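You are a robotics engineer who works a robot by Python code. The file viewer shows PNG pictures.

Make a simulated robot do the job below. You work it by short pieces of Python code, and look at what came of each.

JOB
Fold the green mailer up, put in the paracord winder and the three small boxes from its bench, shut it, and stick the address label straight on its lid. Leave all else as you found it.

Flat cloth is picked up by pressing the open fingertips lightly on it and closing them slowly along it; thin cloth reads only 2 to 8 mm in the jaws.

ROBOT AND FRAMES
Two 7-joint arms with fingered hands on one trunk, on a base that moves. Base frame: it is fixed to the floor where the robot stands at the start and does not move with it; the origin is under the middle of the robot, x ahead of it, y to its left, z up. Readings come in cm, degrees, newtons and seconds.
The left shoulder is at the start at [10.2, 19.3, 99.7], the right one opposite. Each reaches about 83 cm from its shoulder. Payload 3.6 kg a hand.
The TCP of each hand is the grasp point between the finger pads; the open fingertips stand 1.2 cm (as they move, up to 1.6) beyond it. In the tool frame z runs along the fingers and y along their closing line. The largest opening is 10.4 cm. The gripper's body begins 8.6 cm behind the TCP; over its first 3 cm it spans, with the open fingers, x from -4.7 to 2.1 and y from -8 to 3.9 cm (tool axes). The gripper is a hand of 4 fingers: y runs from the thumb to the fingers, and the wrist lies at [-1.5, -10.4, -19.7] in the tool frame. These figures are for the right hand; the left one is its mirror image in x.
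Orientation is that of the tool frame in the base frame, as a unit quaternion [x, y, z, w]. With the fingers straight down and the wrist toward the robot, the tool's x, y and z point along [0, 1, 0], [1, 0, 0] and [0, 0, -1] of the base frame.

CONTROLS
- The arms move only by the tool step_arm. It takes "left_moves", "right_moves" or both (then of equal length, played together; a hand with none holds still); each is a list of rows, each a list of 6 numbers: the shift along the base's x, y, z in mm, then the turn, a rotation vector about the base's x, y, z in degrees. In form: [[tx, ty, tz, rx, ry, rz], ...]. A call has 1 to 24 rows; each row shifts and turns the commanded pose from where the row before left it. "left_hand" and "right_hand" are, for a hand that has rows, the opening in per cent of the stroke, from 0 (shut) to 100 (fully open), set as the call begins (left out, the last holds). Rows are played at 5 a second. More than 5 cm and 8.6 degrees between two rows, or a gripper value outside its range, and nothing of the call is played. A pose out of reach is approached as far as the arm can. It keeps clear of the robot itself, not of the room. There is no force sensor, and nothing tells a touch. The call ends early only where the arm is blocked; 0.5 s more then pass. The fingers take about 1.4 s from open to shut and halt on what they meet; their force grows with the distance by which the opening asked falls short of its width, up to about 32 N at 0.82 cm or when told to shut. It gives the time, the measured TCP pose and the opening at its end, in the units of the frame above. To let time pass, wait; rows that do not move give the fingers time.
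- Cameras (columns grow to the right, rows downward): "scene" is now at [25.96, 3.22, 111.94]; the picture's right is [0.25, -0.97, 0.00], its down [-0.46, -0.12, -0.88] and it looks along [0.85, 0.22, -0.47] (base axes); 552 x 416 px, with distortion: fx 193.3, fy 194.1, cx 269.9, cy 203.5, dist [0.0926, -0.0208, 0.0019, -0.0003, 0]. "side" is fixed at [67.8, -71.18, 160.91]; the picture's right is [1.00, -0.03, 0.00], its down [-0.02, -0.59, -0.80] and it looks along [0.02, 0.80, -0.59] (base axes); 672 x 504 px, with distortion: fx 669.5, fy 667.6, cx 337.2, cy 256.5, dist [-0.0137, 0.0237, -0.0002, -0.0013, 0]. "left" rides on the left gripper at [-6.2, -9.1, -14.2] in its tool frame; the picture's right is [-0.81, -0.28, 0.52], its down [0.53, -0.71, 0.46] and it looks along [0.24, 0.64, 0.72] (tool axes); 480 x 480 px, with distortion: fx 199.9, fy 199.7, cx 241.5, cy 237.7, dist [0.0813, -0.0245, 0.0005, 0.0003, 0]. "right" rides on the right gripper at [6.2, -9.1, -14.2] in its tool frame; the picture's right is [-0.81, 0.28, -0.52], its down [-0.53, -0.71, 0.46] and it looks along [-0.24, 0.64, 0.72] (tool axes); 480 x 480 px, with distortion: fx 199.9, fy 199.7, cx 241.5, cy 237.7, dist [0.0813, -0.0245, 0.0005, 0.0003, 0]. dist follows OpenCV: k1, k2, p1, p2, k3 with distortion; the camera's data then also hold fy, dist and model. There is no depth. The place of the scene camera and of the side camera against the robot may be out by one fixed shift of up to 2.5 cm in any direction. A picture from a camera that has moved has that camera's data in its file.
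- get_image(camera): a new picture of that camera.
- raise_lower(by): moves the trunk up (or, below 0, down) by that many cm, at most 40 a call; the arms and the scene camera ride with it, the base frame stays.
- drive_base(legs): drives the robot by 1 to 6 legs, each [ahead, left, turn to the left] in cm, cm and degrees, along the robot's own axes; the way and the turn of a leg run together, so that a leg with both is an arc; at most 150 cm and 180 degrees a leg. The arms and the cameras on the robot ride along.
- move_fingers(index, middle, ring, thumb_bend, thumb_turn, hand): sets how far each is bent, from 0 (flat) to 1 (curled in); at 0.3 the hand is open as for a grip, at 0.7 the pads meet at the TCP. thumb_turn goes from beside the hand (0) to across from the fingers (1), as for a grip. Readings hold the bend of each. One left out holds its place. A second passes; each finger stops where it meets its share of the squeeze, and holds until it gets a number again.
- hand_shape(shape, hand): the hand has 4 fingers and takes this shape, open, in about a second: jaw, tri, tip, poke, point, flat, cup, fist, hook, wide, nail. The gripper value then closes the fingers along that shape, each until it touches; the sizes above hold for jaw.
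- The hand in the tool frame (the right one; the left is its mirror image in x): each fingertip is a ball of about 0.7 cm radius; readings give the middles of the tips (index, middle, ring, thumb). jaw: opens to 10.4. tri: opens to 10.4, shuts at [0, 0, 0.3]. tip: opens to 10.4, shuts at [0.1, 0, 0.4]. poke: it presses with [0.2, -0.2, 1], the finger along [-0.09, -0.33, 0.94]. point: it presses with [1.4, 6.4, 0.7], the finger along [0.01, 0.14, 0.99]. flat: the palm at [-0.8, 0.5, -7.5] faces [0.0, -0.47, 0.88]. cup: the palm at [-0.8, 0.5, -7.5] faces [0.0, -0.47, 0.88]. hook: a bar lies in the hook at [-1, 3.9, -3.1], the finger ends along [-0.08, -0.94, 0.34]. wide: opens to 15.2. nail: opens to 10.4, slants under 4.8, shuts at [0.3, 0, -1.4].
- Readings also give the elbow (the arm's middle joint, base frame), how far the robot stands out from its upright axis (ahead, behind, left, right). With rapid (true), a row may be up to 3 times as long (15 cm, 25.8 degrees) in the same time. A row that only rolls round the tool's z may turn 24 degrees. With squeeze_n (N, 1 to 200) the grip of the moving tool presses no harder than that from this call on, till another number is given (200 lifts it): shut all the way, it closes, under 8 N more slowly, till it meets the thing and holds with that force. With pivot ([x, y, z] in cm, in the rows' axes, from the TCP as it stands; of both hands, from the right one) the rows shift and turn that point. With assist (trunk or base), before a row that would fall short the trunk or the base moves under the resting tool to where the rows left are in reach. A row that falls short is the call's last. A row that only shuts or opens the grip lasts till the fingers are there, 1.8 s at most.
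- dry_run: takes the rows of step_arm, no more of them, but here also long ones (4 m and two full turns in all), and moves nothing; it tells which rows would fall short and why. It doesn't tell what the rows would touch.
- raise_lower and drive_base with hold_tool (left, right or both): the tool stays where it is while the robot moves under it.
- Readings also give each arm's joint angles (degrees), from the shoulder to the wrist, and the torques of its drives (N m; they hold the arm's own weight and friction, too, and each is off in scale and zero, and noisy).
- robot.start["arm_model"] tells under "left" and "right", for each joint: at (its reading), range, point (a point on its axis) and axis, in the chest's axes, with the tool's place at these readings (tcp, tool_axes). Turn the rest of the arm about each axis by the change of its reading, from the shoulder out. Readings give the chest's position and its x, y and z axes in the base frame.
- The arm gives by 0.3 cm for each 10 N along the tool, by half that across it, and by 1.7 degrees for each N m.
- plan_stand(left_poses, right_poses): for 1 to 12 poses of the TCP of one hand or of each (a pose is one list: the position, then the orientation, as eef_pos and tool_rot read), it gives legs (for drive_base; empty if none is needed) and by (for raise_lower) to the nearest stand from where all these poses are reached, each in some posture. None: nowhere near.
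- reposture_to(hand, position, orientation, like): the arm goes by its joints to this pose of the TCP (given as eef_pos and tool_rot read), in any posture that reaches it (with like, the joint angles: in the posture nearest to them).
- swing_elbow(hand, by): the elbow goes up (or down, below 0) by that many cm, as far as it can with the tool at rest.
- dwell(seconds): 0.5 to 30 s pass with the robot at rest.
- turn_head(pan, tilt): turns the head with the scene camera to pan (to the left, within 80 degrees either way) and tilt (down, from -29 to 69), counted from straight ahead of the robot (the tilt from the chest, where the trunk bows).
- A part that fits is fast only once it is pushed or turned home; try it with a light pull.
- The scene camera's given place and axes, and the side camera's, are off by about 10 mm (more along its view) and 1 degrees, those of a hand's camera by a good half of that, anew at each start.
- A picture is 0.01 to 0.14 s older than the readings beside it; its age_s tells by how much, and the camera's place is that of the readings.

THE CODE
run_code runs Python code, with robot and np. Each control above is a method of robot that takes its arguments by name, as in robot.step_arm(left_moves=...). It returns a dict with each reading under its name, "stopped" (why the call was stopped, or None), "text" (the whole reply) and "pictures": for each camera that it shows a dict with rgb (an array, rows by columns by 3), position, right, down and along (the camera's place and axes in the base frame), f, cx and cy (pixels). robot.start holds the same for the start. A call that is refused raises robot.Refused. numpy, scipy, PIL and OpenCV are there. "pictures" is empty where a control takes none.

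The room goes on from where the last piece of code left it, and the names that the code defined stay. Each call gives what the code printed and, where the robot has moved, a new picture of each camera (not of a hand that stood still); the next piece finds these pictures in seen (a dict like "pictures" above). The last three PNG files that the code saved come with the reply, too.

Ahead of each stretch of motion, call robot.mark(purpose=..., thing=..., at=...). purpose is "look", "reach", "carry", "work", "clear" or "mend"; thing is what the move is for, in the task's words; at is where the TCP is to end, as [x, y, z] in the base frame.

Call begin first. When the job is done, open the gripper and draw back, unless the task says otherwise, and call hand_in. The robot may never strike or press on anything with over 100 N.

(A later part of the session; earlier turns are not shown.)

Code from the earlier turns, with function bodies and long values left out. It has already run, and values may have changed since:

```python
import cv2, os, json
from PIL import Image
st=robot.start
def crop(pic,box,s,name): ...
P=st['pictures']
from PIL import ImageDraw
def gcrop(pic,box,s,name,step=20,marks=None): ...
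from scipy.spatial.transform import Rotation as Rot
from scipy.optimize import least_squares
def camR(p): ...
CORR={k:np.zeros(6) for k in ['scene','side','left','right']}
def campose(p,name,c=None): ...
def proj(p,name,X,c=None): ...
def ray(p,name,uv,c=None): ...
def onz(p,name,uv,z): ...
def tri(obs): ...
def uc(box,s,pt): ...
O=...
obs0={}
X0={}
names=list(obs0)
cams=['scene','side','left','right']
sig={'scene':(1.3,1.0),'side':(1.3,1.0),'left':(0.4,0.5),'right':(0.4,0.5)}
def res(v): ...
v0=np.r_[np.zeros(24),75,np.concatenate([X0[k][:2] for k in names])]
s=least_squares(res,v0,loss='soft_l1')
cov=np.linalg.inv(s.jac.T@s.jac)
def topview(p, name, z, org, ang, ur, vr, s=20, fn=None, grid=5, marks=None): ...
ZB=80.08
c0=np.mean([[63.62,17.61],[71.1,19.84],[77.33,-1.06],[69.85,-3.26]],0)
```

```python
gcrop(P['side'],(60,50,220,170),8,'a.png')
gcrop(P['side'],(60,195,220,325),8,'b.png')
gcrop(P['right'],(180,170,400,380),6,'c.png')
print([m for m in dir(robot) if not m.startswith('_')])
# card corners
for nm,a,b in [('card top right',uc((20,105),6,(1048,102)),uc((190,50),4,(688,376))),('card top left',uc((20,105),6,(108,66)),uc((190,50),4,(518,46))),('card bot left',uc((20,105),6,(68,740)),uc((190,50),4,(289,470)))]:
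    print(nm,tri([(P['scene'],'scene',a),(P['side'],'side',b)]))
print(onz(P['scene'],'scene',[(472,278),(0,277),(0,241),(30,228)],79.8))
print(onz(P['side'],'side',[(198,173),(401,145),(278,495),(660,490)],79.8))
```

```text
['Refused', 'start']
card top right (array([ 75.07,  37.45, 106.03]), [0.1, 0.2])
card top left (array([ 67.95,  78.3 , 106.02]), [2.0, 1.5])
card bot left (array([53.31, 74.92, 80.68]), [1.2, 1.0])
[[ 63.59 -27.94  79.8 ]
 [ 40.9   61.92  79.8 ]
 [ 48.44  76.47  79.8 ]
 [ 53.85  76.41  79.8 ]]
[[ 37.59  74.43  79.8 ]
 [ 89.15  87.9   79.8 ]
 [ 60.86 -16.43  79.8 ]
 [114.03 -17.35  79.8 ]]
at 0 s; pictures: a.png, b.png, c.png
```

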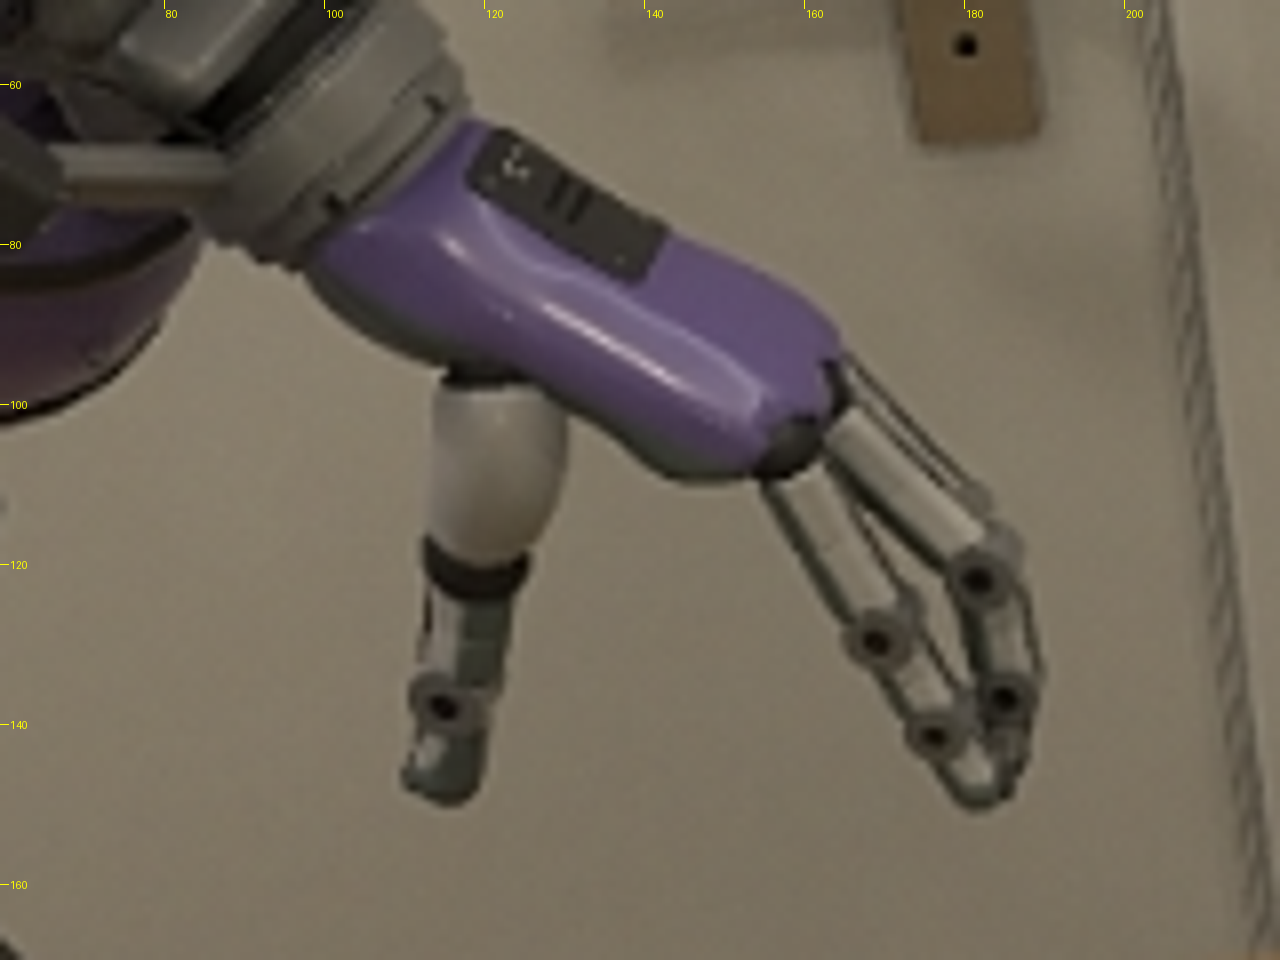

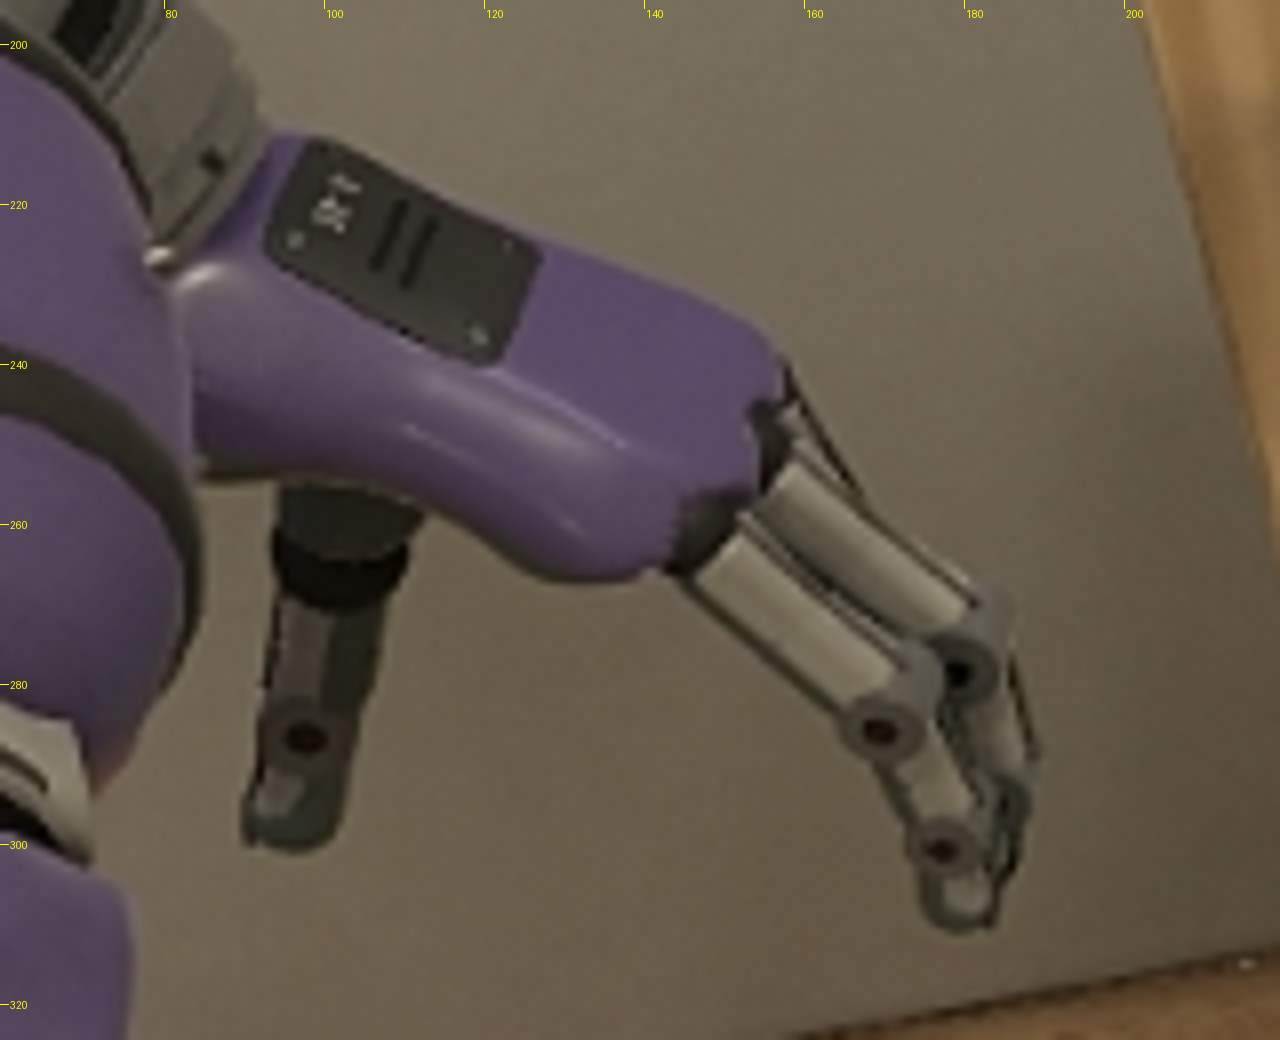

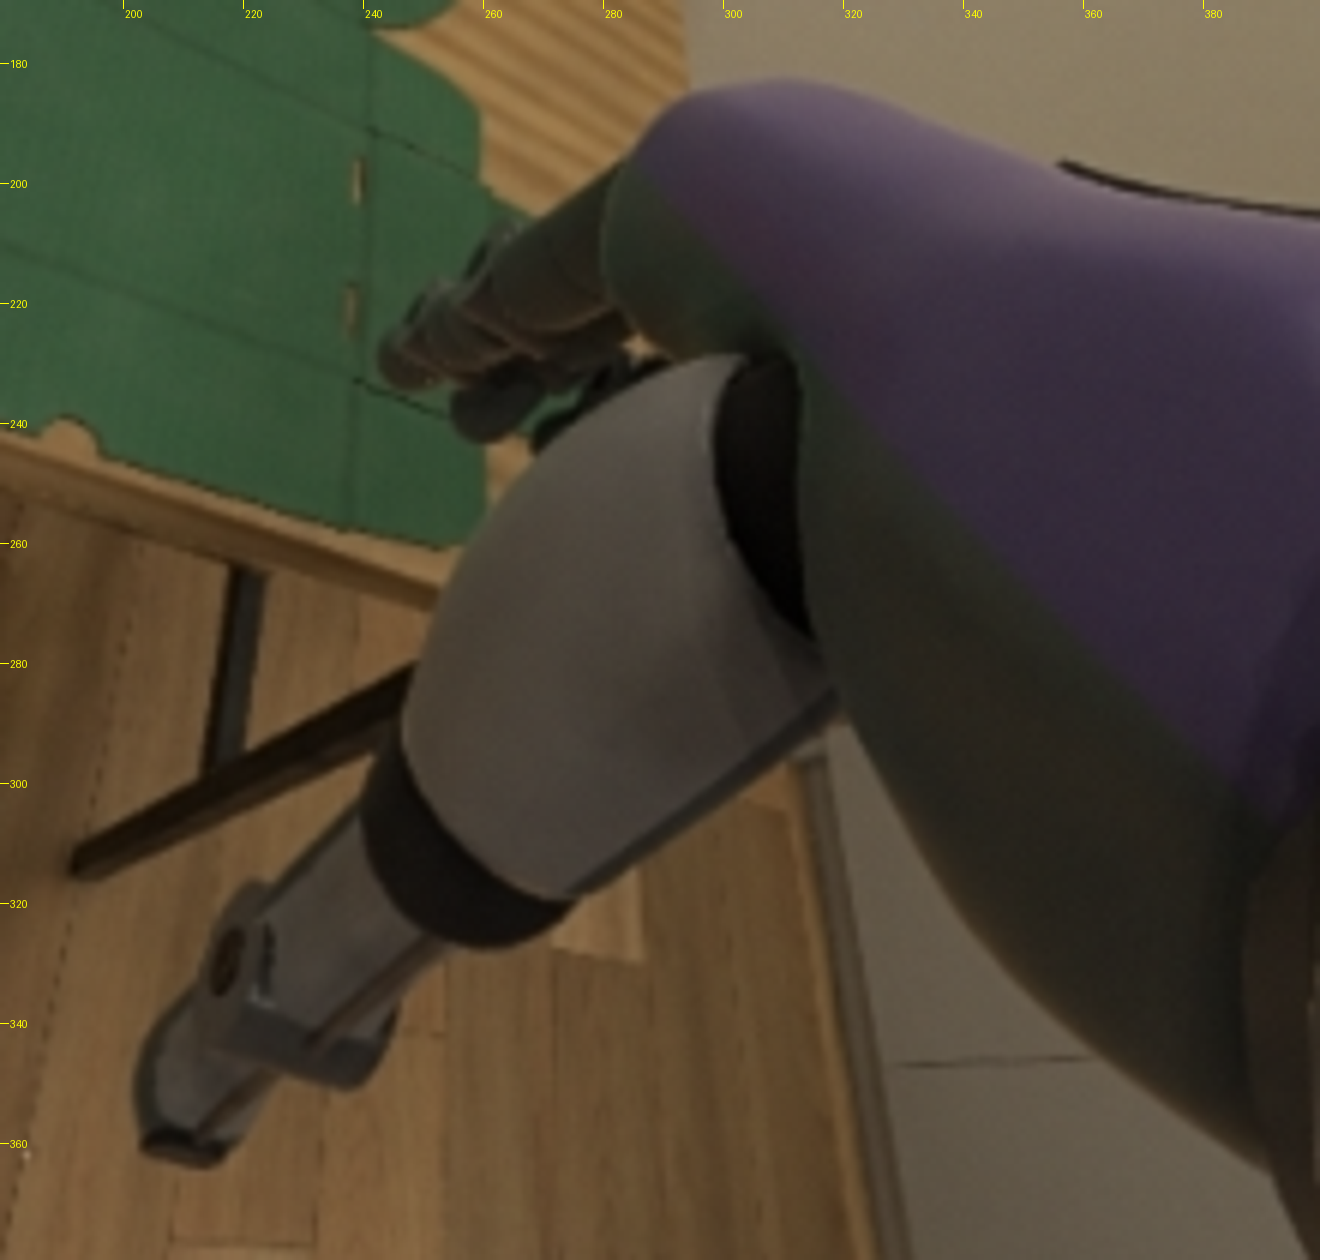

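```python
gcrop(P['scene'],(0,220,500,416),2.8,'a.png')
gcrop(P['right'],(0,160,320,480),3.5,'b.png')
gcrop(P['side'],(0,150,280,504),3.4,'c.png')
print(onz(P['right'],'right',[(15,440),(100,465),(80,466),(192,314)],0))
print(onz(P['right'],'right',[(15,440),(100,465),(80,466)],15))
print(onz(P['scene'],'scene',[(118,412),(362,410),(75,372),(300,304),(530,326)],0))
print(onz(P['side'],'side',[(80,336),(225,312),(248,402)],0))
```

```text
[[ 10.34  13.52   0.  ]
 [ 10.24 -14.85   0.  ]
 [  8.84  -8.82   0.  ]
 [ 68.08 -22.43   0.  ]]
[[ 13.26  12.67  15.  ]
 [ 13.17 -12.06  15.  ]
 [ 11.95  -6.81  15.  ]]
[[  43.71   69.93   -0.  ]
 [  67.66  -24.04    0.  ]
 [  49.78  100.07    0.  ]
 [ 105.1     4.54    0.  ]
 [ 127.89 -116.32    0.  ]]
[[-16.96 102.46   0.  ]
 [ 32.26 113.67   0.  ]
 [ 43.86  70.63   0.  ]]
at 0 s; pictures: a.png, b.png, c.png
```

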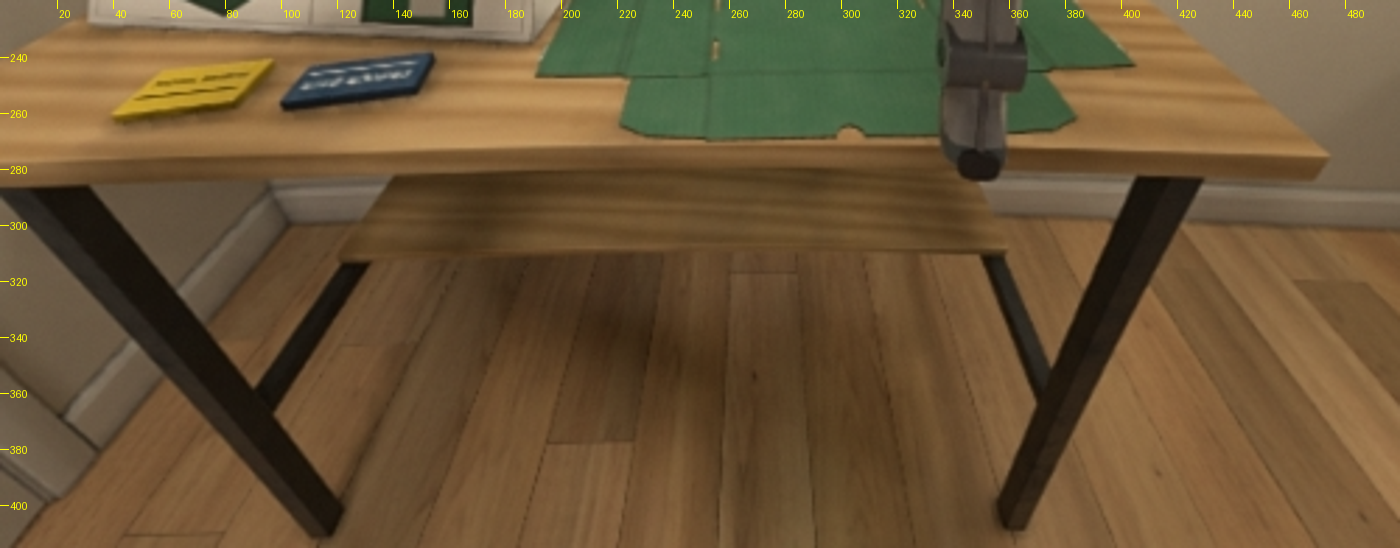

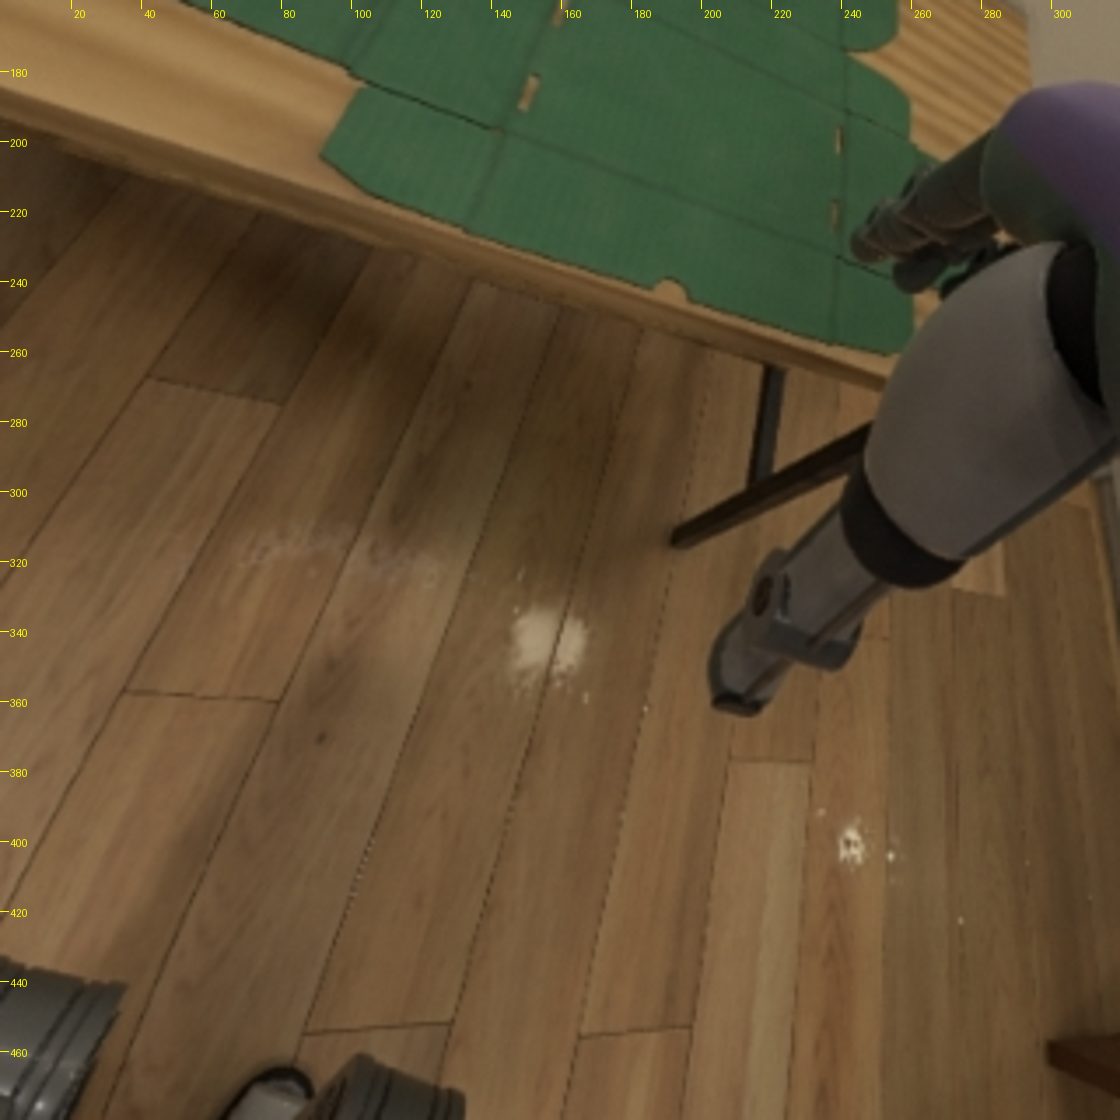

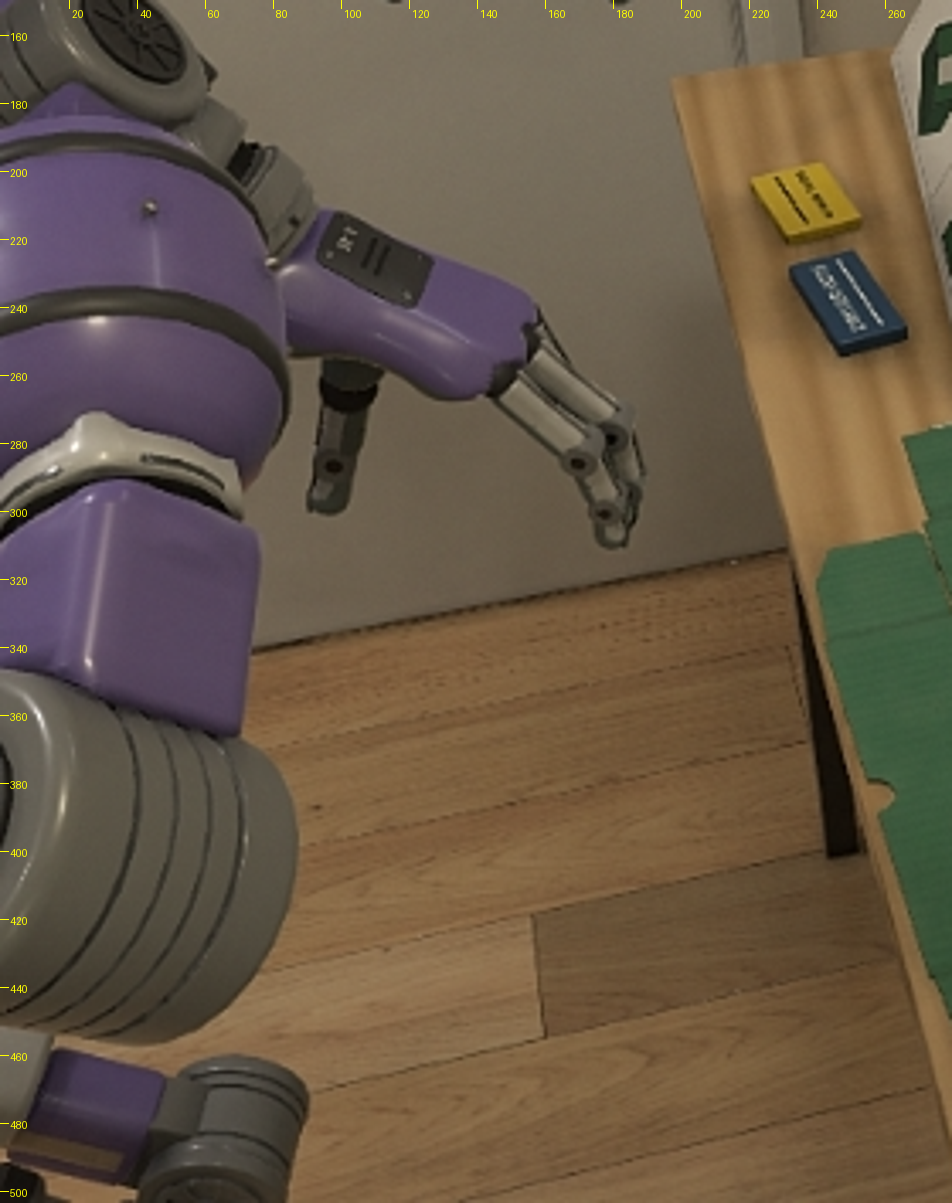

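```python
AM=st['arm_model']
def Rv(axis,deg): 
    a=np.array(axis,float); return Rot.from_rotvec(a/np.linalg.norm(a)*np.radians(deg)).as_matrix()
def orth(R):
    u,s,vt=np.linalg.svd(R); return u@vt
def fk(h,q):
    m=AM[h];R=np.eye(3);t=np.zeros(3);pts=[];axs=[]
    for i in range(7):
        p=np.array(m['point'][i]);a=np.array(m['axis'][i]);a=a/np.linalg.norm(a)
        pts.append(R@p+t);axs.append(R@a)
        Ri=Rv(a,q[i]-m['at'][i]); t=t+R@(p-Ri@p); R=R@Ri
    return R@np.array(m['tcp'])+t, R@orth(np.array(m['tool_axes']).T), np.array(pts), np.array(axs)
def chest(S): return np.array(S['chest position']),orth(np.array(S['chest axes']).T)
for h in ['left','right']:
    p,R,pts,ax=fk(h,st[h+'_joint angles']);cp,cR=chest(st)
    print(cp+cR@p,st[h+'_eef_pos'],cp+cR@pts[3],st[h+'_elbow'])
    print((pts-p)@R, ax@R)
S=dict(st)
def upd(r):
    global S
    S.update({k:v for k,v in r.items() if k!='pictures'})
    return r
def pose(h): return np.array(S[h+'_eef_pos'],float),Rot.from_quat(S[h+'_tool_rot']).as_matrix()
ANG=16.55; C0=np.array([70.47,8.28,79.8])
def RB(): return Rv([0,0,1],ANG)
def B2W(p): return C0+np.array(p,float)@RB().T
def W2B(p): return (np.array(p,float)-C0)@RB()
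print(W2B([[75.07,37.45,106.03],[67.95,78.3,106],[53.31,74.92,80.6],[60.31,34.74,80],[79.04,37.9,80],[63.6,-27.9,79.8],[37.6,74.4,79.8],[89.15,87.9,79.8],[68,-23,0],[43.8,70.3,0],[32.26,113.67,0]]))
def tool(yaw=0,tilt=0,roll=0):
    # yaw: heading of tool y (thumb->fingers) in box frame; tilt>0: fingers swing up toward +y, wrist sinks; roll about heading
    R0=np.array([[0,1,0],[1,0,0],[0,0,-1]],float).T
    return RB()@Rv([0,0,1],yaw)@Rv([1,0,0],roll)@Rv([0,1,0],-tilt)@R0
def q4(R): return Rot.from_matrix(R).as_quat().round(4).tolist()
def ps(p,R): return list(np.round(p,2))+q4(R)
L=[ps(B2W([0,6,1.5]),tool(-60)),ps(B2W([-3,24,2]),tool(-70,15))]
Rr=[ps(B2W([-13,-5,2]),tool(10,15)),ps(B2W([19,-14,2]),tool(50,15)),ps(B2W([0,-24,2]),tool(80,15))]
print(robot.plan_stand(left_poses=L,right_poses=Rr))
```

```text
[ 37.16  36.58 107.19] [37.13, 36.61, 107.15] [ 11.18  50.06 105.6 ] [11.04, 49.92, 105.8]
[[-24.1  -26.95   7.43]
 [-17.3  -26.95   7.43]
 [ -8.   -27.16   6.39]
 [ 13.47 -25.99   1.56]
 [ 11.34 -20.57  -6.16]
 [  1.5  -10.44 -19.72]
 [  1.5   -7.13 -15.33]] [[-1.    0.    0.  ]
 [ 0.    0.98 -0.19]
 [-0.99  0.02  0.11]
 [ 0.08  0.83  0.56]
 [ 0.5  -0.52  0.69]
 [-0.86 -0.41  0.31]
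 [-0.   -0.6  -0.8 ]]
[ 42.04   0.6  102.46] [41.97, 0.64, 102.49] [ 37.96 -27.18 111.9 ] [37.88, -27.28, 112.1]
[[-13.08 -31.81   2.76]
 [-19.88 -31.8    2.76]
 [-22.99 -23.57  -0.45]
 [-27.79  -4.04  -9.43]
 [-19.18  -4.44 -13.81]
 [ -1.51 -10.44 -19.72]
 [ -1.5   -7.13 -15.34]] [[-1.    0.    0.  ]
 [ 0.    0.36  0.93]
 [-0.33  0.88 -0.34]
 [-0.42 -0.46 -0.78]
 [ 0.9  -0.31 -0.3 ]
 [ 0.07  0.8  -0.6 ]
 [-0.    0.6   0.8 ]]
[[ 12.72  26.65  26.23]
 [ 17.53  67.84  26.2 ]
 [  2.53  68.77   0.8 ]
 [ -2.2   28.26   0.2 ]
 [ 16.65  25.95   0.2 ]
 [-16.89 -32.72   0.  ]
 [-12.67  72.74   0.  ]
 [ 40.59  71.     0.  ]
 [-11.28 -29.28 -79.8 ]
 [ -7.9   67.05 -79.8 ]
 [ -6.61 111.91 -79.8 ]]
{'stopped': None, 'text': 'legs: [[30.0, -15.0, 0.0], [0.0, 0.0, 15.0]]\nby: 10.0', 'legs': [[30.0, -15.0, 0.0], [0.0, 0.0, 15.0]], 'by': 10.0, 'pictures': {}}
at 0 s; pictures: scene, side
```

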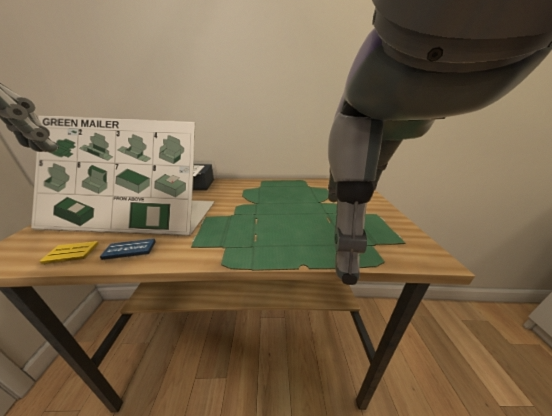

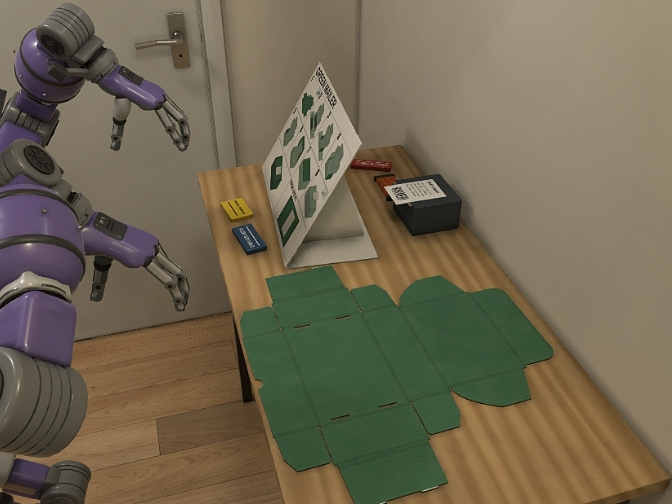

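```python
def brief():
    print('t',S['t'],'stop',S.get('stopped'),'robot',S['robot x, y, heading'],'chest',S['chest position'],'bow',round(np.degrees(np.arcsin(S['chest axes'][2][0])),1))
    for h in ['left','right']:
        p,R=pose(h);print(h,'B',W2B(p),'w',S[h+'_width'],S[h+'_shape'],'q',S[h+'_joint angles'],'elbow',W2B(S[h+'_elbow']))
robot.mark(purpose='reach',thing='green mailer',at=B2W([0,5,2]).tolist())
r=upd(robot.raise_lower(by=20));print(r['text'])
r=upd(robot.drive_base(legs=[[23.6,-16.0,16.0]]));print(r['text'])
r=upd(robot.turn_head(pan=0,tilt=50));brief();print(S['head pan, tilt'],S['stands out'])
```

```text
t: 0.6
left_eef_pos: [37.13, 36.61, 107.16]
left_tool_rot: [0.707, 0.707, 0.0, 0.0]
left_width: 10.38
left_shape: jaw
left_bend: [0.3, 0.3, 0.3, 0.3, 0.97]
left_fingertips: [[-0.52, 5.82, 0.37], [1.16, 5.89, 0.38], [2.75, 6.03, -0.13], [0.04, -6.01, 0.19]]
left_joint angles: [49.0, 96.5, 44.9, 115.7, 103.7, -104.0, 31.2]
left_joint torques: [5.99, 11.83, 4.18, -3.14, -0.26, 0.61, -0.19]
left_elbow: [11.04, 49.92, 105.8]
right_eef_pos: [41.97, 0.63, 102.49]
right_tool_rot: [0.707, 0.707, 0.001, 0.0]
right_width: 10.36
right_shape: jaw
right_bend: [0.3, 0.3, 0.3, 0.3, 0.97]
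right_fingertips: [[0.6, 5.75, 0.31], [-1.09, 5.91, 0.43], [-2.8, 5.97, 0.05], [-0.03, -5.86, 0.26]]
right_joint angles: [149.3, 19.5, -63.7, 117.8, 85.9, -115.2, 94.0]
right_joint torques: [11.06, 1.2, 5.61, -2.69, -0.59, -0.08, 0.06]
right_elbow: [37.88, -27.28, 112.1]
trunk travel left (down, up): [-22.5, 31.1]
robot x, y, heading: [-0.15, 0.24, 0.0]
stands out: [49.6, 29.4, 56.7, 33.8]
chest position: [8.63, 0.03, 100.97]
chest axes: [[0.7872, 0.0, -0.6167], [0.0, 1.0, 0.0], [0.6167, 0.0, 0.7872]]
head pan, tilt: [14.7, 28.2]
stopped: the arm was blocked (arm near the robot's body); the commanded pose is now the measured one
t: 3.0
left_eef_pos: [51.4, 32.75, 107.18]
left_tool_rot: [0.604, 0.797, 0.0, 0.0]
left_width: 10.38
left_shape: jaw
left_bend: [0.3, 0.3, 0.3, 0.3, 0.97]
left_fingertips: [[-0.52, 5.82, 0.37], [1.16, 5.89, 0.38], [2.75, 6.03, -0.13], [0.04, -6.01, 0.19]]
left_joint angles: [49.0, 96.5, 44.9, 115.7, 103.7, -104.0, 31.2]
left_joint torques: [5.76, 12.05, 4.48, -3.38, -0.2, 0.62, -0.17]
left_elbow: [22.67, 38.54, 105.35]
right_eef_pos: [65.91, -0.62, 102.37]
right_tool_rot: [0.604, 0.797, -0.001, 0.0]
right_width: 10.36
right_shape: jaw
right_bend: [0.3, 0.3, 0.3, 0.3, 0.97]
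right_fingertips: [[0.6, 5.75, 0.31], [-1.09, 5.91, 0.43], [-2.8, 5.97, 0.05], [-0.03, -5.86, 0.26]]
right_joint angles: [149.3, 19.5, -63.7, 117.8, 85.9, -115.2, 94.0]
right_joint torques: [11.39, 0.87, 5.47, -2.84, -0.65, -0.1, 0.03]
right_elbow: [69.62, -28.44, 111.95]
trunk travel left (down, up): [-22.5, 31.1]
robot x, y, heading: [25.35, -12.31, 15.9]
stands out: [49.7, 29.4, 56.7, 33.9]
chest position: [33.93, -10.18, 100.9]
chest axes: [[0.7575, 0.2136, -0.6169], [-0.2712, 0.9625, 0.0002], [0.5938, 0.1671, 0.787]]
head pan, tilt: [14.7, 28.2]
t 4.0 stop None robot [25.4, -12.32, 16.0] chest [33.94, -10.18, 100.91] bow 36.4
left B [-11.32  28.9   27.39] w 10.38 jaw q [49.0, 96.5, 44.9, 115.7, 103.7, -104.0, 31.2] elbow [-37.36  42.48  25.67]
right B [-6.9  -7.22 22.59] w 10.36 jaw q [149.3, 19.5, -63.7, 117.8, 85.9, -115.2, 94.0] elbow [-11.19 -34.88  32.08]
[14.7, 28.2] [49.6, 29.4, 56.7, 33.8]
at 4 s; pictures: scene, right, left, side
```

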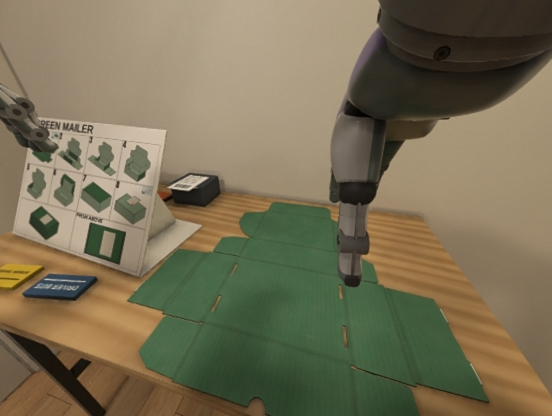

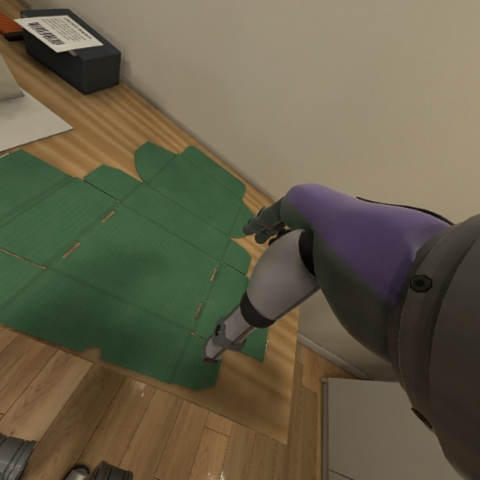

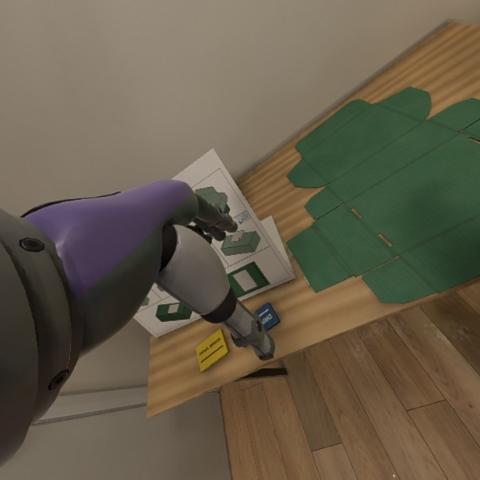

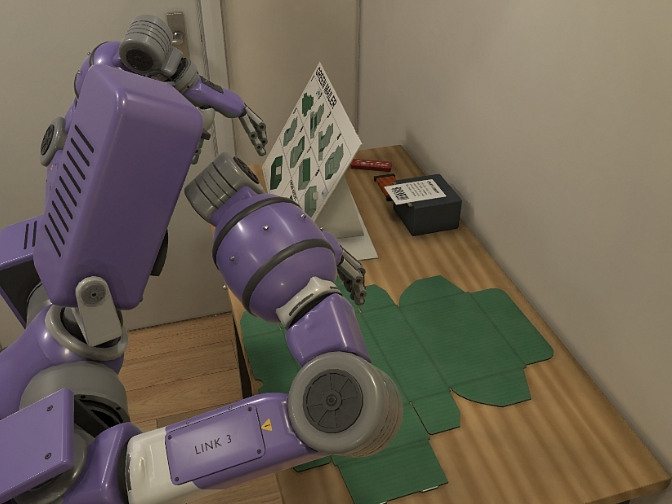

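```python
print(r['text'][-300:])
def ik(h,p,R,q0,cp=None,cR=None,elbow=None,it=150):
    if cp is None: cp,cR=chest(S)
    pt=cR.T@(np.array(p)-cp);Rt=cR.T@R
    rg=np.array(AM[h]['range'])
    def f(q):
        pp,RR,pts,ax=fk(h,q)
        r=list(pp-pt)+list(np.degrees(Rot.from_matrix(RR@Rt.T).as_rotvec())*0.4)+list((q-q0)*0.002)
        if elbow is not None: r+=list(0.03*(cp+cR@pts[3]-elbow))
        return r
    q0=np.clip(np.array(q0,float),rg[:,0]+1.1,rg[:,1]-1.1)
    s=least_squares(f,q0,bounds=(rg[:,0]+1,rg[:,1]-1),max_nfev=it)
    pp,RR,pts,ax=fk(h,s.x)
    return s.x,np.linalg.norm(np.array(f(s.x))[:6]),cp+cR@pts[3],cp+cR@pts[5]
def predchest(dz,bow=None,base=None):
    x,y,hd=S['robot x, y, heading'] if base is None else base
    if bow is None: bow=38.07*(1-dz/31.1)
    Rh=Rv([0,0,1],hd)
    return np.array([x,y,0])+Rh@np.array([8.78*bow/38.07,-0.2,100.95+dz]),Rh@Rv([0,1,0],bow)
for nm,h,p,R in [('hover','right',[-12,-20,15],tool(30,15)),('front','right',[-15,-14,2],tool(20,20)),('wing','right',[16,-24,2],tool(50,15)),('press','left',[0,4,1],tool(-60,0)),('press','left',[0,4,1],tool(-45,0))]:
    for dz in [0,12,20,30]:
        cp,cR=predchest(dz)
        sg=1 if h=='left' else -1
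        el=cp+RB()@np.array([5,sg*42,-22])
        best=None
        for q0 in ([30,50,0,100,sg*100,-60,0],[30,50,0,100,-sg*80,60,0],[30,50,0,100,sg*100,60,0],[30,50,0,100,-sg*80,-60,0]):
            q,e,E,Wr=ik(h,B2W(p),R,q0,cp,cR,el)
            if e<0.3: print(nm,h,dz,q.round(0),'el',W2B(E).round(0),'wr',W2B(Wr).round(0))
```

```text
]
trunk travel left (down, up): [-22.5, 31.1]
robot x, y, heading: [25.4, -12.32, 16.0]
stands out: [49.6, 29.4, 56.7, 33.8]
chest position: [33.94, -10.18, 100.91]
chest axes: [[0.7577, 0.2137, -0.6166], [-0.2715, 0.9625, 0.0], [0.5935, 0.1674, 0.7872]]
head pan, tilt: [14.7, 28.2]
cut short: leg 1
hover right 30 [  1.  50. -31. 131.  21. -49.  25.] el [-45. -49.  30.] wr [-24. -29.  31.]
hover right 30 [  0.  49. -30. 131.  22. -49.  25.] el [-45. -49.  30.] wr [-24. -29.  31.]
hover right 30 [ -11.   22.   -7.  131. -150.   62.  171.] el [-50. -38.  22.] wr [-24. -29.  31.]
hover right 30 [ -0.  49. -29. 131.  22. -49.  24.] el [-45. -49.  29.] wr [-24. -29.  31.]
front right 20 [ 18.  48. -61. 136. -23. -59.  63.] el [-41. -48.  18.] wr [-30. -21.  17.]
front right 20 [ 17.  47. -59. 136. -23. -59.  61.] el [-42. -48.  18.] wr [-30. -21.  17.]
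front right 20 [ 17.  47. -60. 136. -23. -59.  62.] el [-41. -48.  18.] wr [-30. -21.  17.]
front right 20 [ 17.  47. -60. 136. -23. -59.  62.] el [-41. -48.  18.] wr [-30. -21.  17.]
front right 30 [  9.  42. -67. 112. -34. -45.  76.] el [-43. -45.  26.] wr [-30. -21.  17.]
front right 30 [  7.  41. -64. 112. -33. -44.  74.] el [-43. -45.  26.] wr [-30. -21.  17.]
front right 30 [  8.  42. -65. 112. -33. -44.  75.] el [-43. -45.  26.] wr [-30. -21.  17.]
front right 30 [  8.  42. -65. 112. -33. -44.  75.] el [-43. -45.  26.] wr [-30. -21.  17.]
wing right 0 [ 88.  36. -26.  88.  75. -73. -25.] el [-17. -44.   5.] wr [  7. -37.  18.]
wing right 0 [-65. 127. 106.  87. -79.  46. 156.] el [-18. -50.  16.] wr [  7. -37.  18.]
wing right 0 [  89.   37.  -28.   87. -104.   72.  155.] el [-18. -45.   6.] wr [  7. -37.  18.]
wing right 0 [ 90.  38. -29.  88.  76. -71. -25.] el [-18. -45.   6.] wr [  7. -37.  18.]
wing right 12 [ 68.  31. -31.  71.  76. -60. -42.] el [-21. -41.  15.] wr [  7. -37.  18.]
wing right 12 [ 71.  34. -37.  71.  80. -56. -41.] el [-21. -43.  16.] wr [  7. -37.  18.]
wing right 12 [  70.   33.  -34.   71. -102.   58.  138.] el [-21. -42.  15.] wr [  7. -37.  18.]
wing right 12 [ 70.  33. -35.  71.  79. -58. -41.] el [-21. -42.  15.] wr [  7. -37.  18.]
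wing right 20 [ 60.  23. -32.  49.  82. -53. -61.] el [-21. -38.  22.] wr [  7. -37.  18.]
wing right 20 [ 63.  26. -42.  49.  90. -49. -60.] el [-21. -39.  23.] wr [  7. -37.  18.]
wing right 20 [ 62.  26. -39.  49. -92.  50. 119.] el [-21. -38.  23.] wr [  7. -37.  18.]
wing right 20 [ 62.  26. -39.  49.  88. -50. -60.] el [-21. -38.  23.] wr [  7. -37.  18.]
press left 0 [ 81.  40. -27. 121.  73. -91.  -4.] el [-20.  31.   4.] wr [-4. 14. 21.]
press left 0 [ -9. 132.  37. 121. -67.  25. 171.] el [-21.  34.  34.] wr [-4. 14. 21.]
press left 0 [ -9. 132.  37. 121. -67.  25. 171.] el [-21.  34.  34.] wr [-4. 14. 21.]
press left 0 [ 80.  39. -26. 121.  72. -93.  -5.] el [-20.  31.   3.] wr [-4. 14. 21.]
press left 12 [ 55.  39. -33. 109.  63. -76. -18.] el [-26.  30.  12.] wr [-4. 14. 21.]
press left 12 [  54.   38.  -31.  109. -118.   77.  161.] el [-26.  30.  12.] wr [-4. 14. 21.]
press left 12 [ 56.  40. -35. 109.  64. -75. -17.] el [-26.  31.  13.] wr [-4. 14. 21.]
press left 12 [ 54.  38. -31. 109.  62. -77. -19.] el [-26.  30.  12.] wr [-4. 14. 21.]
press left 20 [ 43.  36. -39.  96.  62. -64. -27.] el [-29.  29.  19.] wr [-4. 14. 21.]
press left 20 [  42.   35.  -37.   96. -119.   65.  152.] el [-29.  28.  18.] wr [-4. 14. 21.]
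press left 20 [ 44.  37. -41.  96.  63. -63. -27.] el [-28.  29.  19.] wr [-4. 14. 21.]
press left 20 [ 42.  35. -37.  96.  61. -66. -28.] el [-29.  28.  18.] wr [-4. 14. 21.]
press left 30 [ 34.  28. -47.  71.  68. -50. -44.] el [-30.  25.  28.] wr [-4. 14. 21.]
press left 30 [  33.   28.  -45.   71. -114.   51.  136.] el [-30.  25.  28.] wr [-4. 14. 21.]
press left 30 [ 35.  29. -49.  71.  69. -49. -43.] el [-29.  25.  28.] wr [-4. 14. 21.]
press left 30 [ 32.  27. -43.  71.  65. -52. -45.] el [-30.  24.  27.] wr [-4. 14. 21.]
press left 0 [ 80.  40. -28. 127.  63. -93.  12.] el [-20.  31.   3.] wr [-6. 12. 21.]
press left 0 [-65. 120. 107. 127.  74. -64.  24.] el [-20.  37.  17.] wr [-6. 12. 21.]
press left 0 [-65. 120. 107. 127.  74. -64.  24.] el [-20.  37.  17.] wr [-6. 12. 21.]
press left 0 [ 79.  39. -27. 127.  62. -94.  11.] el [-20.  31.   3.] wr [-6. 12. 21.]
press left 12 [ 52.  39. -33. 115.  51. -75.   0.] el [-27.  30.  11.] wr [-6. 12. 21.]
press left 12 [ 53.  40. -35. 115.  52. -74.   1.] el [-27.  31.  12.] wr [-6. 12. 21.]
press left 12 [ 52.  38. -32. 115.  51. -76.  -0.] el [-27.  30.  11.] wr [-6. 12. 21.]
press left 20 [ 40.  37. -39. 102.  49. -62.  -6.] el [-30.  29.  18.] wr [-6. 12. 21.]
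press left 20 [  38.   34.  -35.  102. -133.   65.  171.] el [-30.  28.  17.] wr [-6. 12. 21.]
press left 20 [ 41.  37. -41. 102.  49. -61.  -6.] el [-30.  29.  19.] wr [-6. 12. 21.]
press left 20 [ 39.  36. -38. 102.  48. -63.  -7.] el [-30.  29.  18.] wr [-6. 12. 21.]
press left 30 [ 30.  30. -47.  78.  52. -45. -18.] el [-31.  26.  27.] wr [-6. 12. 21.]
press left 30 [  29.   29.  -44.   78. -129.   47.  160.] el [-32.  25.  27.] wr [-6. 12. 21.]
press left 30 [ 31.  31. -49.  78.  53. -44. -17.] el [-31.  26.  28.] wr [-6. 12. 21.]
press left 30 [ 29.  29. -45.  78.  52. -46. -19.] el [-31.  25.  27.] wr [-6. 12. 21.]
at 4 s; pictures: none, as the robot has not moved
```

```python
CMD={}
def sync(hs=('left','right')):
    for h in hs: CMD[h]=pose(h)
sync()
class Stop(Exception): pass
def chk(r):
    upd(r)
    if r.get('stopped') or 'cut short' in r['text'] or 'fell short' in r['text'] or 'short' in r['text'].split('head pan')[-1]:
        print('!!',r['text'].split('head pan')[-1]); sync(); raise Stop()
    return r
def interp(a,b,t):
    rv=Rot.from_matrix(b[1]@a[1].T).as_rotvec()
    return a[0]+(b[0]-a[0])*t, Rot.from_rotvec(rv*t).as_matrix()@a[1]
def dist(a,b): return np.linalg.norm(a[0]-b[0]),np.degrees(Rot.from_matrix(b[1]@a[1].T).magnitude())
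def plan(L=None,R=None,v=3.5,w=7.5,n=None):
    # L,R lists of (p_world,R) waypoints; equal-length lists are played in step
    W={h:[CMD[h]]+list(x) for h,x in (('left',L),('right',R)) if x is not None}
    K=max(len(x) for x in W.values())
    for x in W.values():
        while len(x)<K: x.append(x[-1])
    out={h:[] for h in W}
    for k in range(1,K):
        vk=v[k-1] if isinstance(v,(list,tuple)) else v
        m=max(1,int(np.ceil(max(max(dist(x[k-1],x[k])[0]/vk,dist(x[k-1],x[k])[1]/w) for x in W.values())-1e-6)))
        for h,x in W.items(): out[h]+=[interp(x[k-1],x[k],(i+1)/m) for i in range(m)]
    return out
def torows(start,seq):
    rows=[];a=start
    for b in seq:
        rows.append([round(float(x),3) for x in np.r_[(b[0]-a[0])*10,np.degrees(Rot.from_matrix(b[1]@a[1].T).as_rotvec())]]);a=b
    return rows
LOG=[]
def go(L=None,R=None,v=3.5,w=7.5,lh=None,rh=None,dry=False,**kw):
    out=plan(L,R,v,w);N=len(next(iter(out.values())))
    if dry:
        stp=int(np.ceil(N/24))
        a={h+'_moves':torows(CMD[h],s[::-1][::stp][::-1]) for h,s in out.items()}
        r=robot.dry_run(**a);print('dry',N,r['text']);return r
    nch=int(np.ceil(N/24));sz=int(np.ceil(N/nch))
    for i in range(0,N,sz):
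        a={h+'_moves':torows(CMD[h],s[i:i+sz]) for h,s in out.items()}
        if i==0:
            if lh is not None:a['left_hand']=lh
            if rh is not None:a['right_hand']=rh
        r=robot.step_arm(**a,**kw)
        for h,s in out.items(): CMD[h]=s[i:i+sz][-1]
        LOG.append({k:x for k,x in r.items() if k!='pictures'})
        chk(r)
    return r
def T(p,R): return (B2W(p),R)
def tips(h):
    p,R=pose(h);return W2B(p+np.array(S[h+'_fingertips'])@R.T)
go(R=[T([-6,-21,16],tool(25,5))],dry=True)
```

```text
dry 5 every row is in reach
right fingertips at the last pose, as now bent (base frame): [[74.6, -9.2, 96.1], [75.8, -10.4, 96.0], [76.9, -11.7, 96.4], [66.2, -17.4, 95.1]]
at 4 s; pictures: scene, side
```

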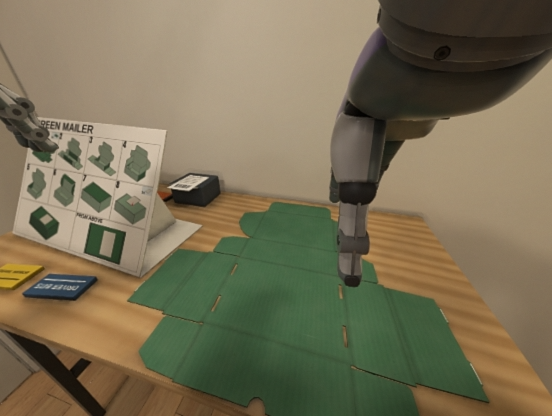

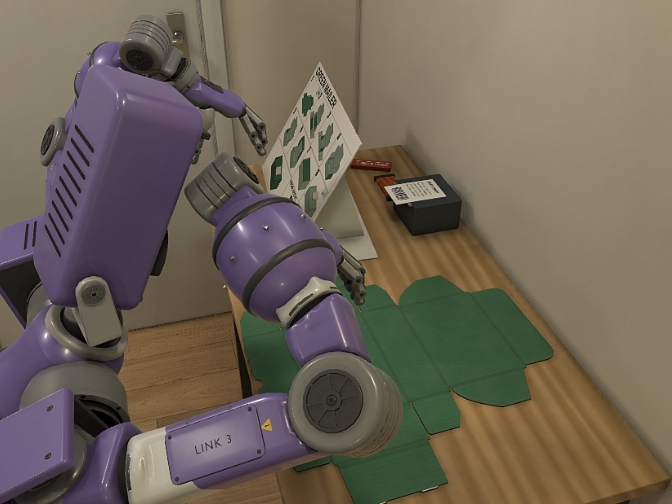

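```python
robot.mark(purpose='reach',thing='green mailer',at=B2W([-2,6,14]).tolist())
try:
    go(L=[T([-2,8,15],tool(-50,0))],R=[T([-6,-21,16],tool(25,5))],v=4); brief()
    chk(robot.raise_lower(by=28,hold_tool='both')); brief()
    chk(robot.turn_head(pan=0,tilt=52)); print(S['head pan, tilt'],S['trunk travel left (down, up)'])
except Stop: brief()
```

```text
t 5.9 stop None robot [25.39, -12.31, 16.0] chest [33.8, -10.12, 101.02] bow 36.4
left B [-2.12  8.25 14.86] w 10.38 jaw q [10.7, 121.3, 44.5, 120.9, 120.8, -49.7, -0.8] elbow [-28.2   37.04  35.05]
right B [ -6.06 -21.06  16.03] w 10.36 jaw q [133.7, 62.2, -59.1, 138.2, 85.5, -85.4, 51.4] elbow [-22.91 -53.12  23.15]
t 10.7 stop None robot [25.39, -12.32, 16.0] chest [26.46, -12.28, 128.79] bow 13.7
left B [-2.08  8.13 14.84] w 10.38 jaw q [-52.2, 140.8, 27.1, 105.6, 83.0, -4.0, 18.4] elbow [-21.6   30.15  56.06]
right B [ -5.94 -21.03  16.06] w 10.36 jaw q [81.5, 59.7, -92.4, 124.8, 32.7, -50.8, 57.8] elbow [-29.93 -52.28  41.38]
[0.0, 52.0] [-50.5, 3.1]
at 12 s; pictures: scene, right, left, side
```

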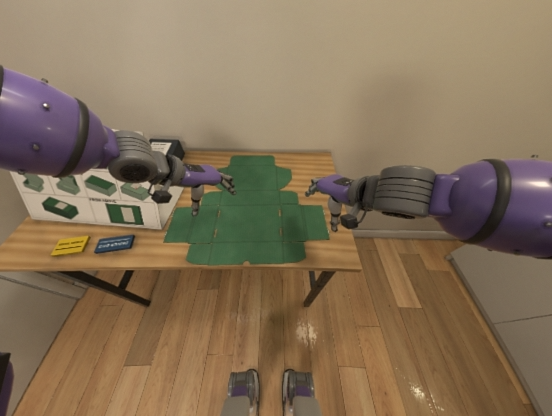

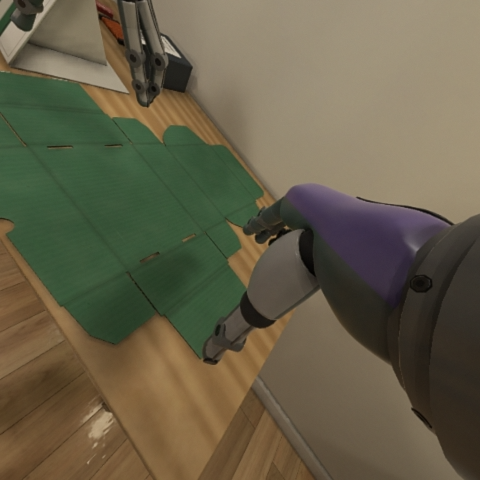

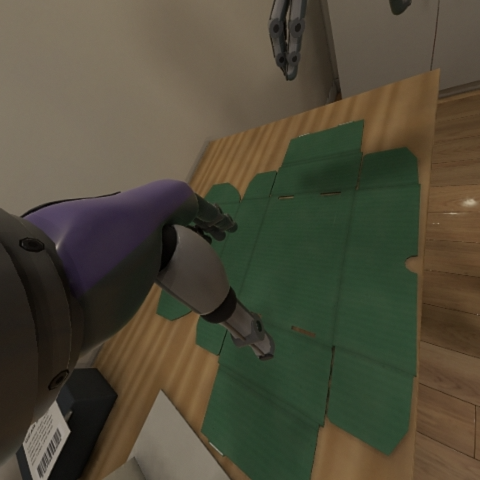

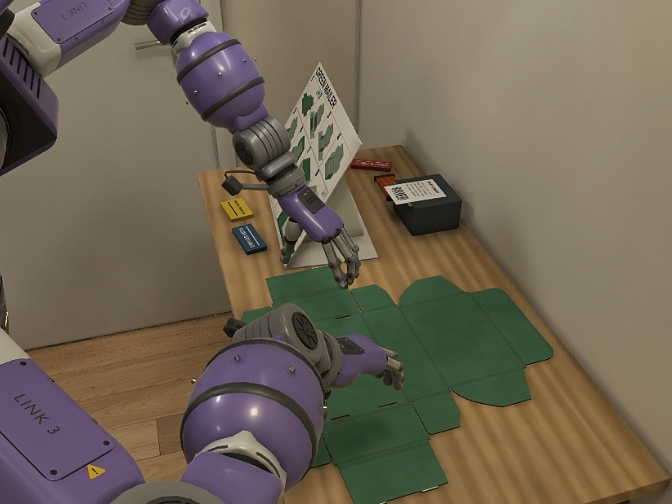

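```python
sync()
try:
    chk(robot.swing_elbow(hand='left',by=-20)); brief()
    chk(robot.hand_shape(shape='nail',hand='right')); print(S['right_fingertips'],S['right_bend'],S['right_width'])
except Stop: brief()
```

```text
t 13.1 stop None robot [25.4, -12.32, 16.0] chest [26.5, -12.36, 128.94] bow 13.5
left B [-2.12  8.   14.91] w 10.38 jaw q [-65.5, 129.1, 48.9, 105.5, 81.5, -19.9, 8.6] elbow [-23.8   34.17  50.74]
right B [ -6.09 -21.06  16.07] w 10.36 jaw q [81.4, 59.6, -92.4, 124.7, 32.7, -50.8, 57.8] elbow [-29.88 -52.27  41.5 ]
[[-0.02, 5.82, 0.25], [-0.82, -0.46, -4.54], [-2.49, -0.73, -5.12], [-0.03, -5.86, 0.26]] [0.3, 0.92, 0.92, 0.3, 0.97] 10.35
at 14 s; pictures: scene, side
```

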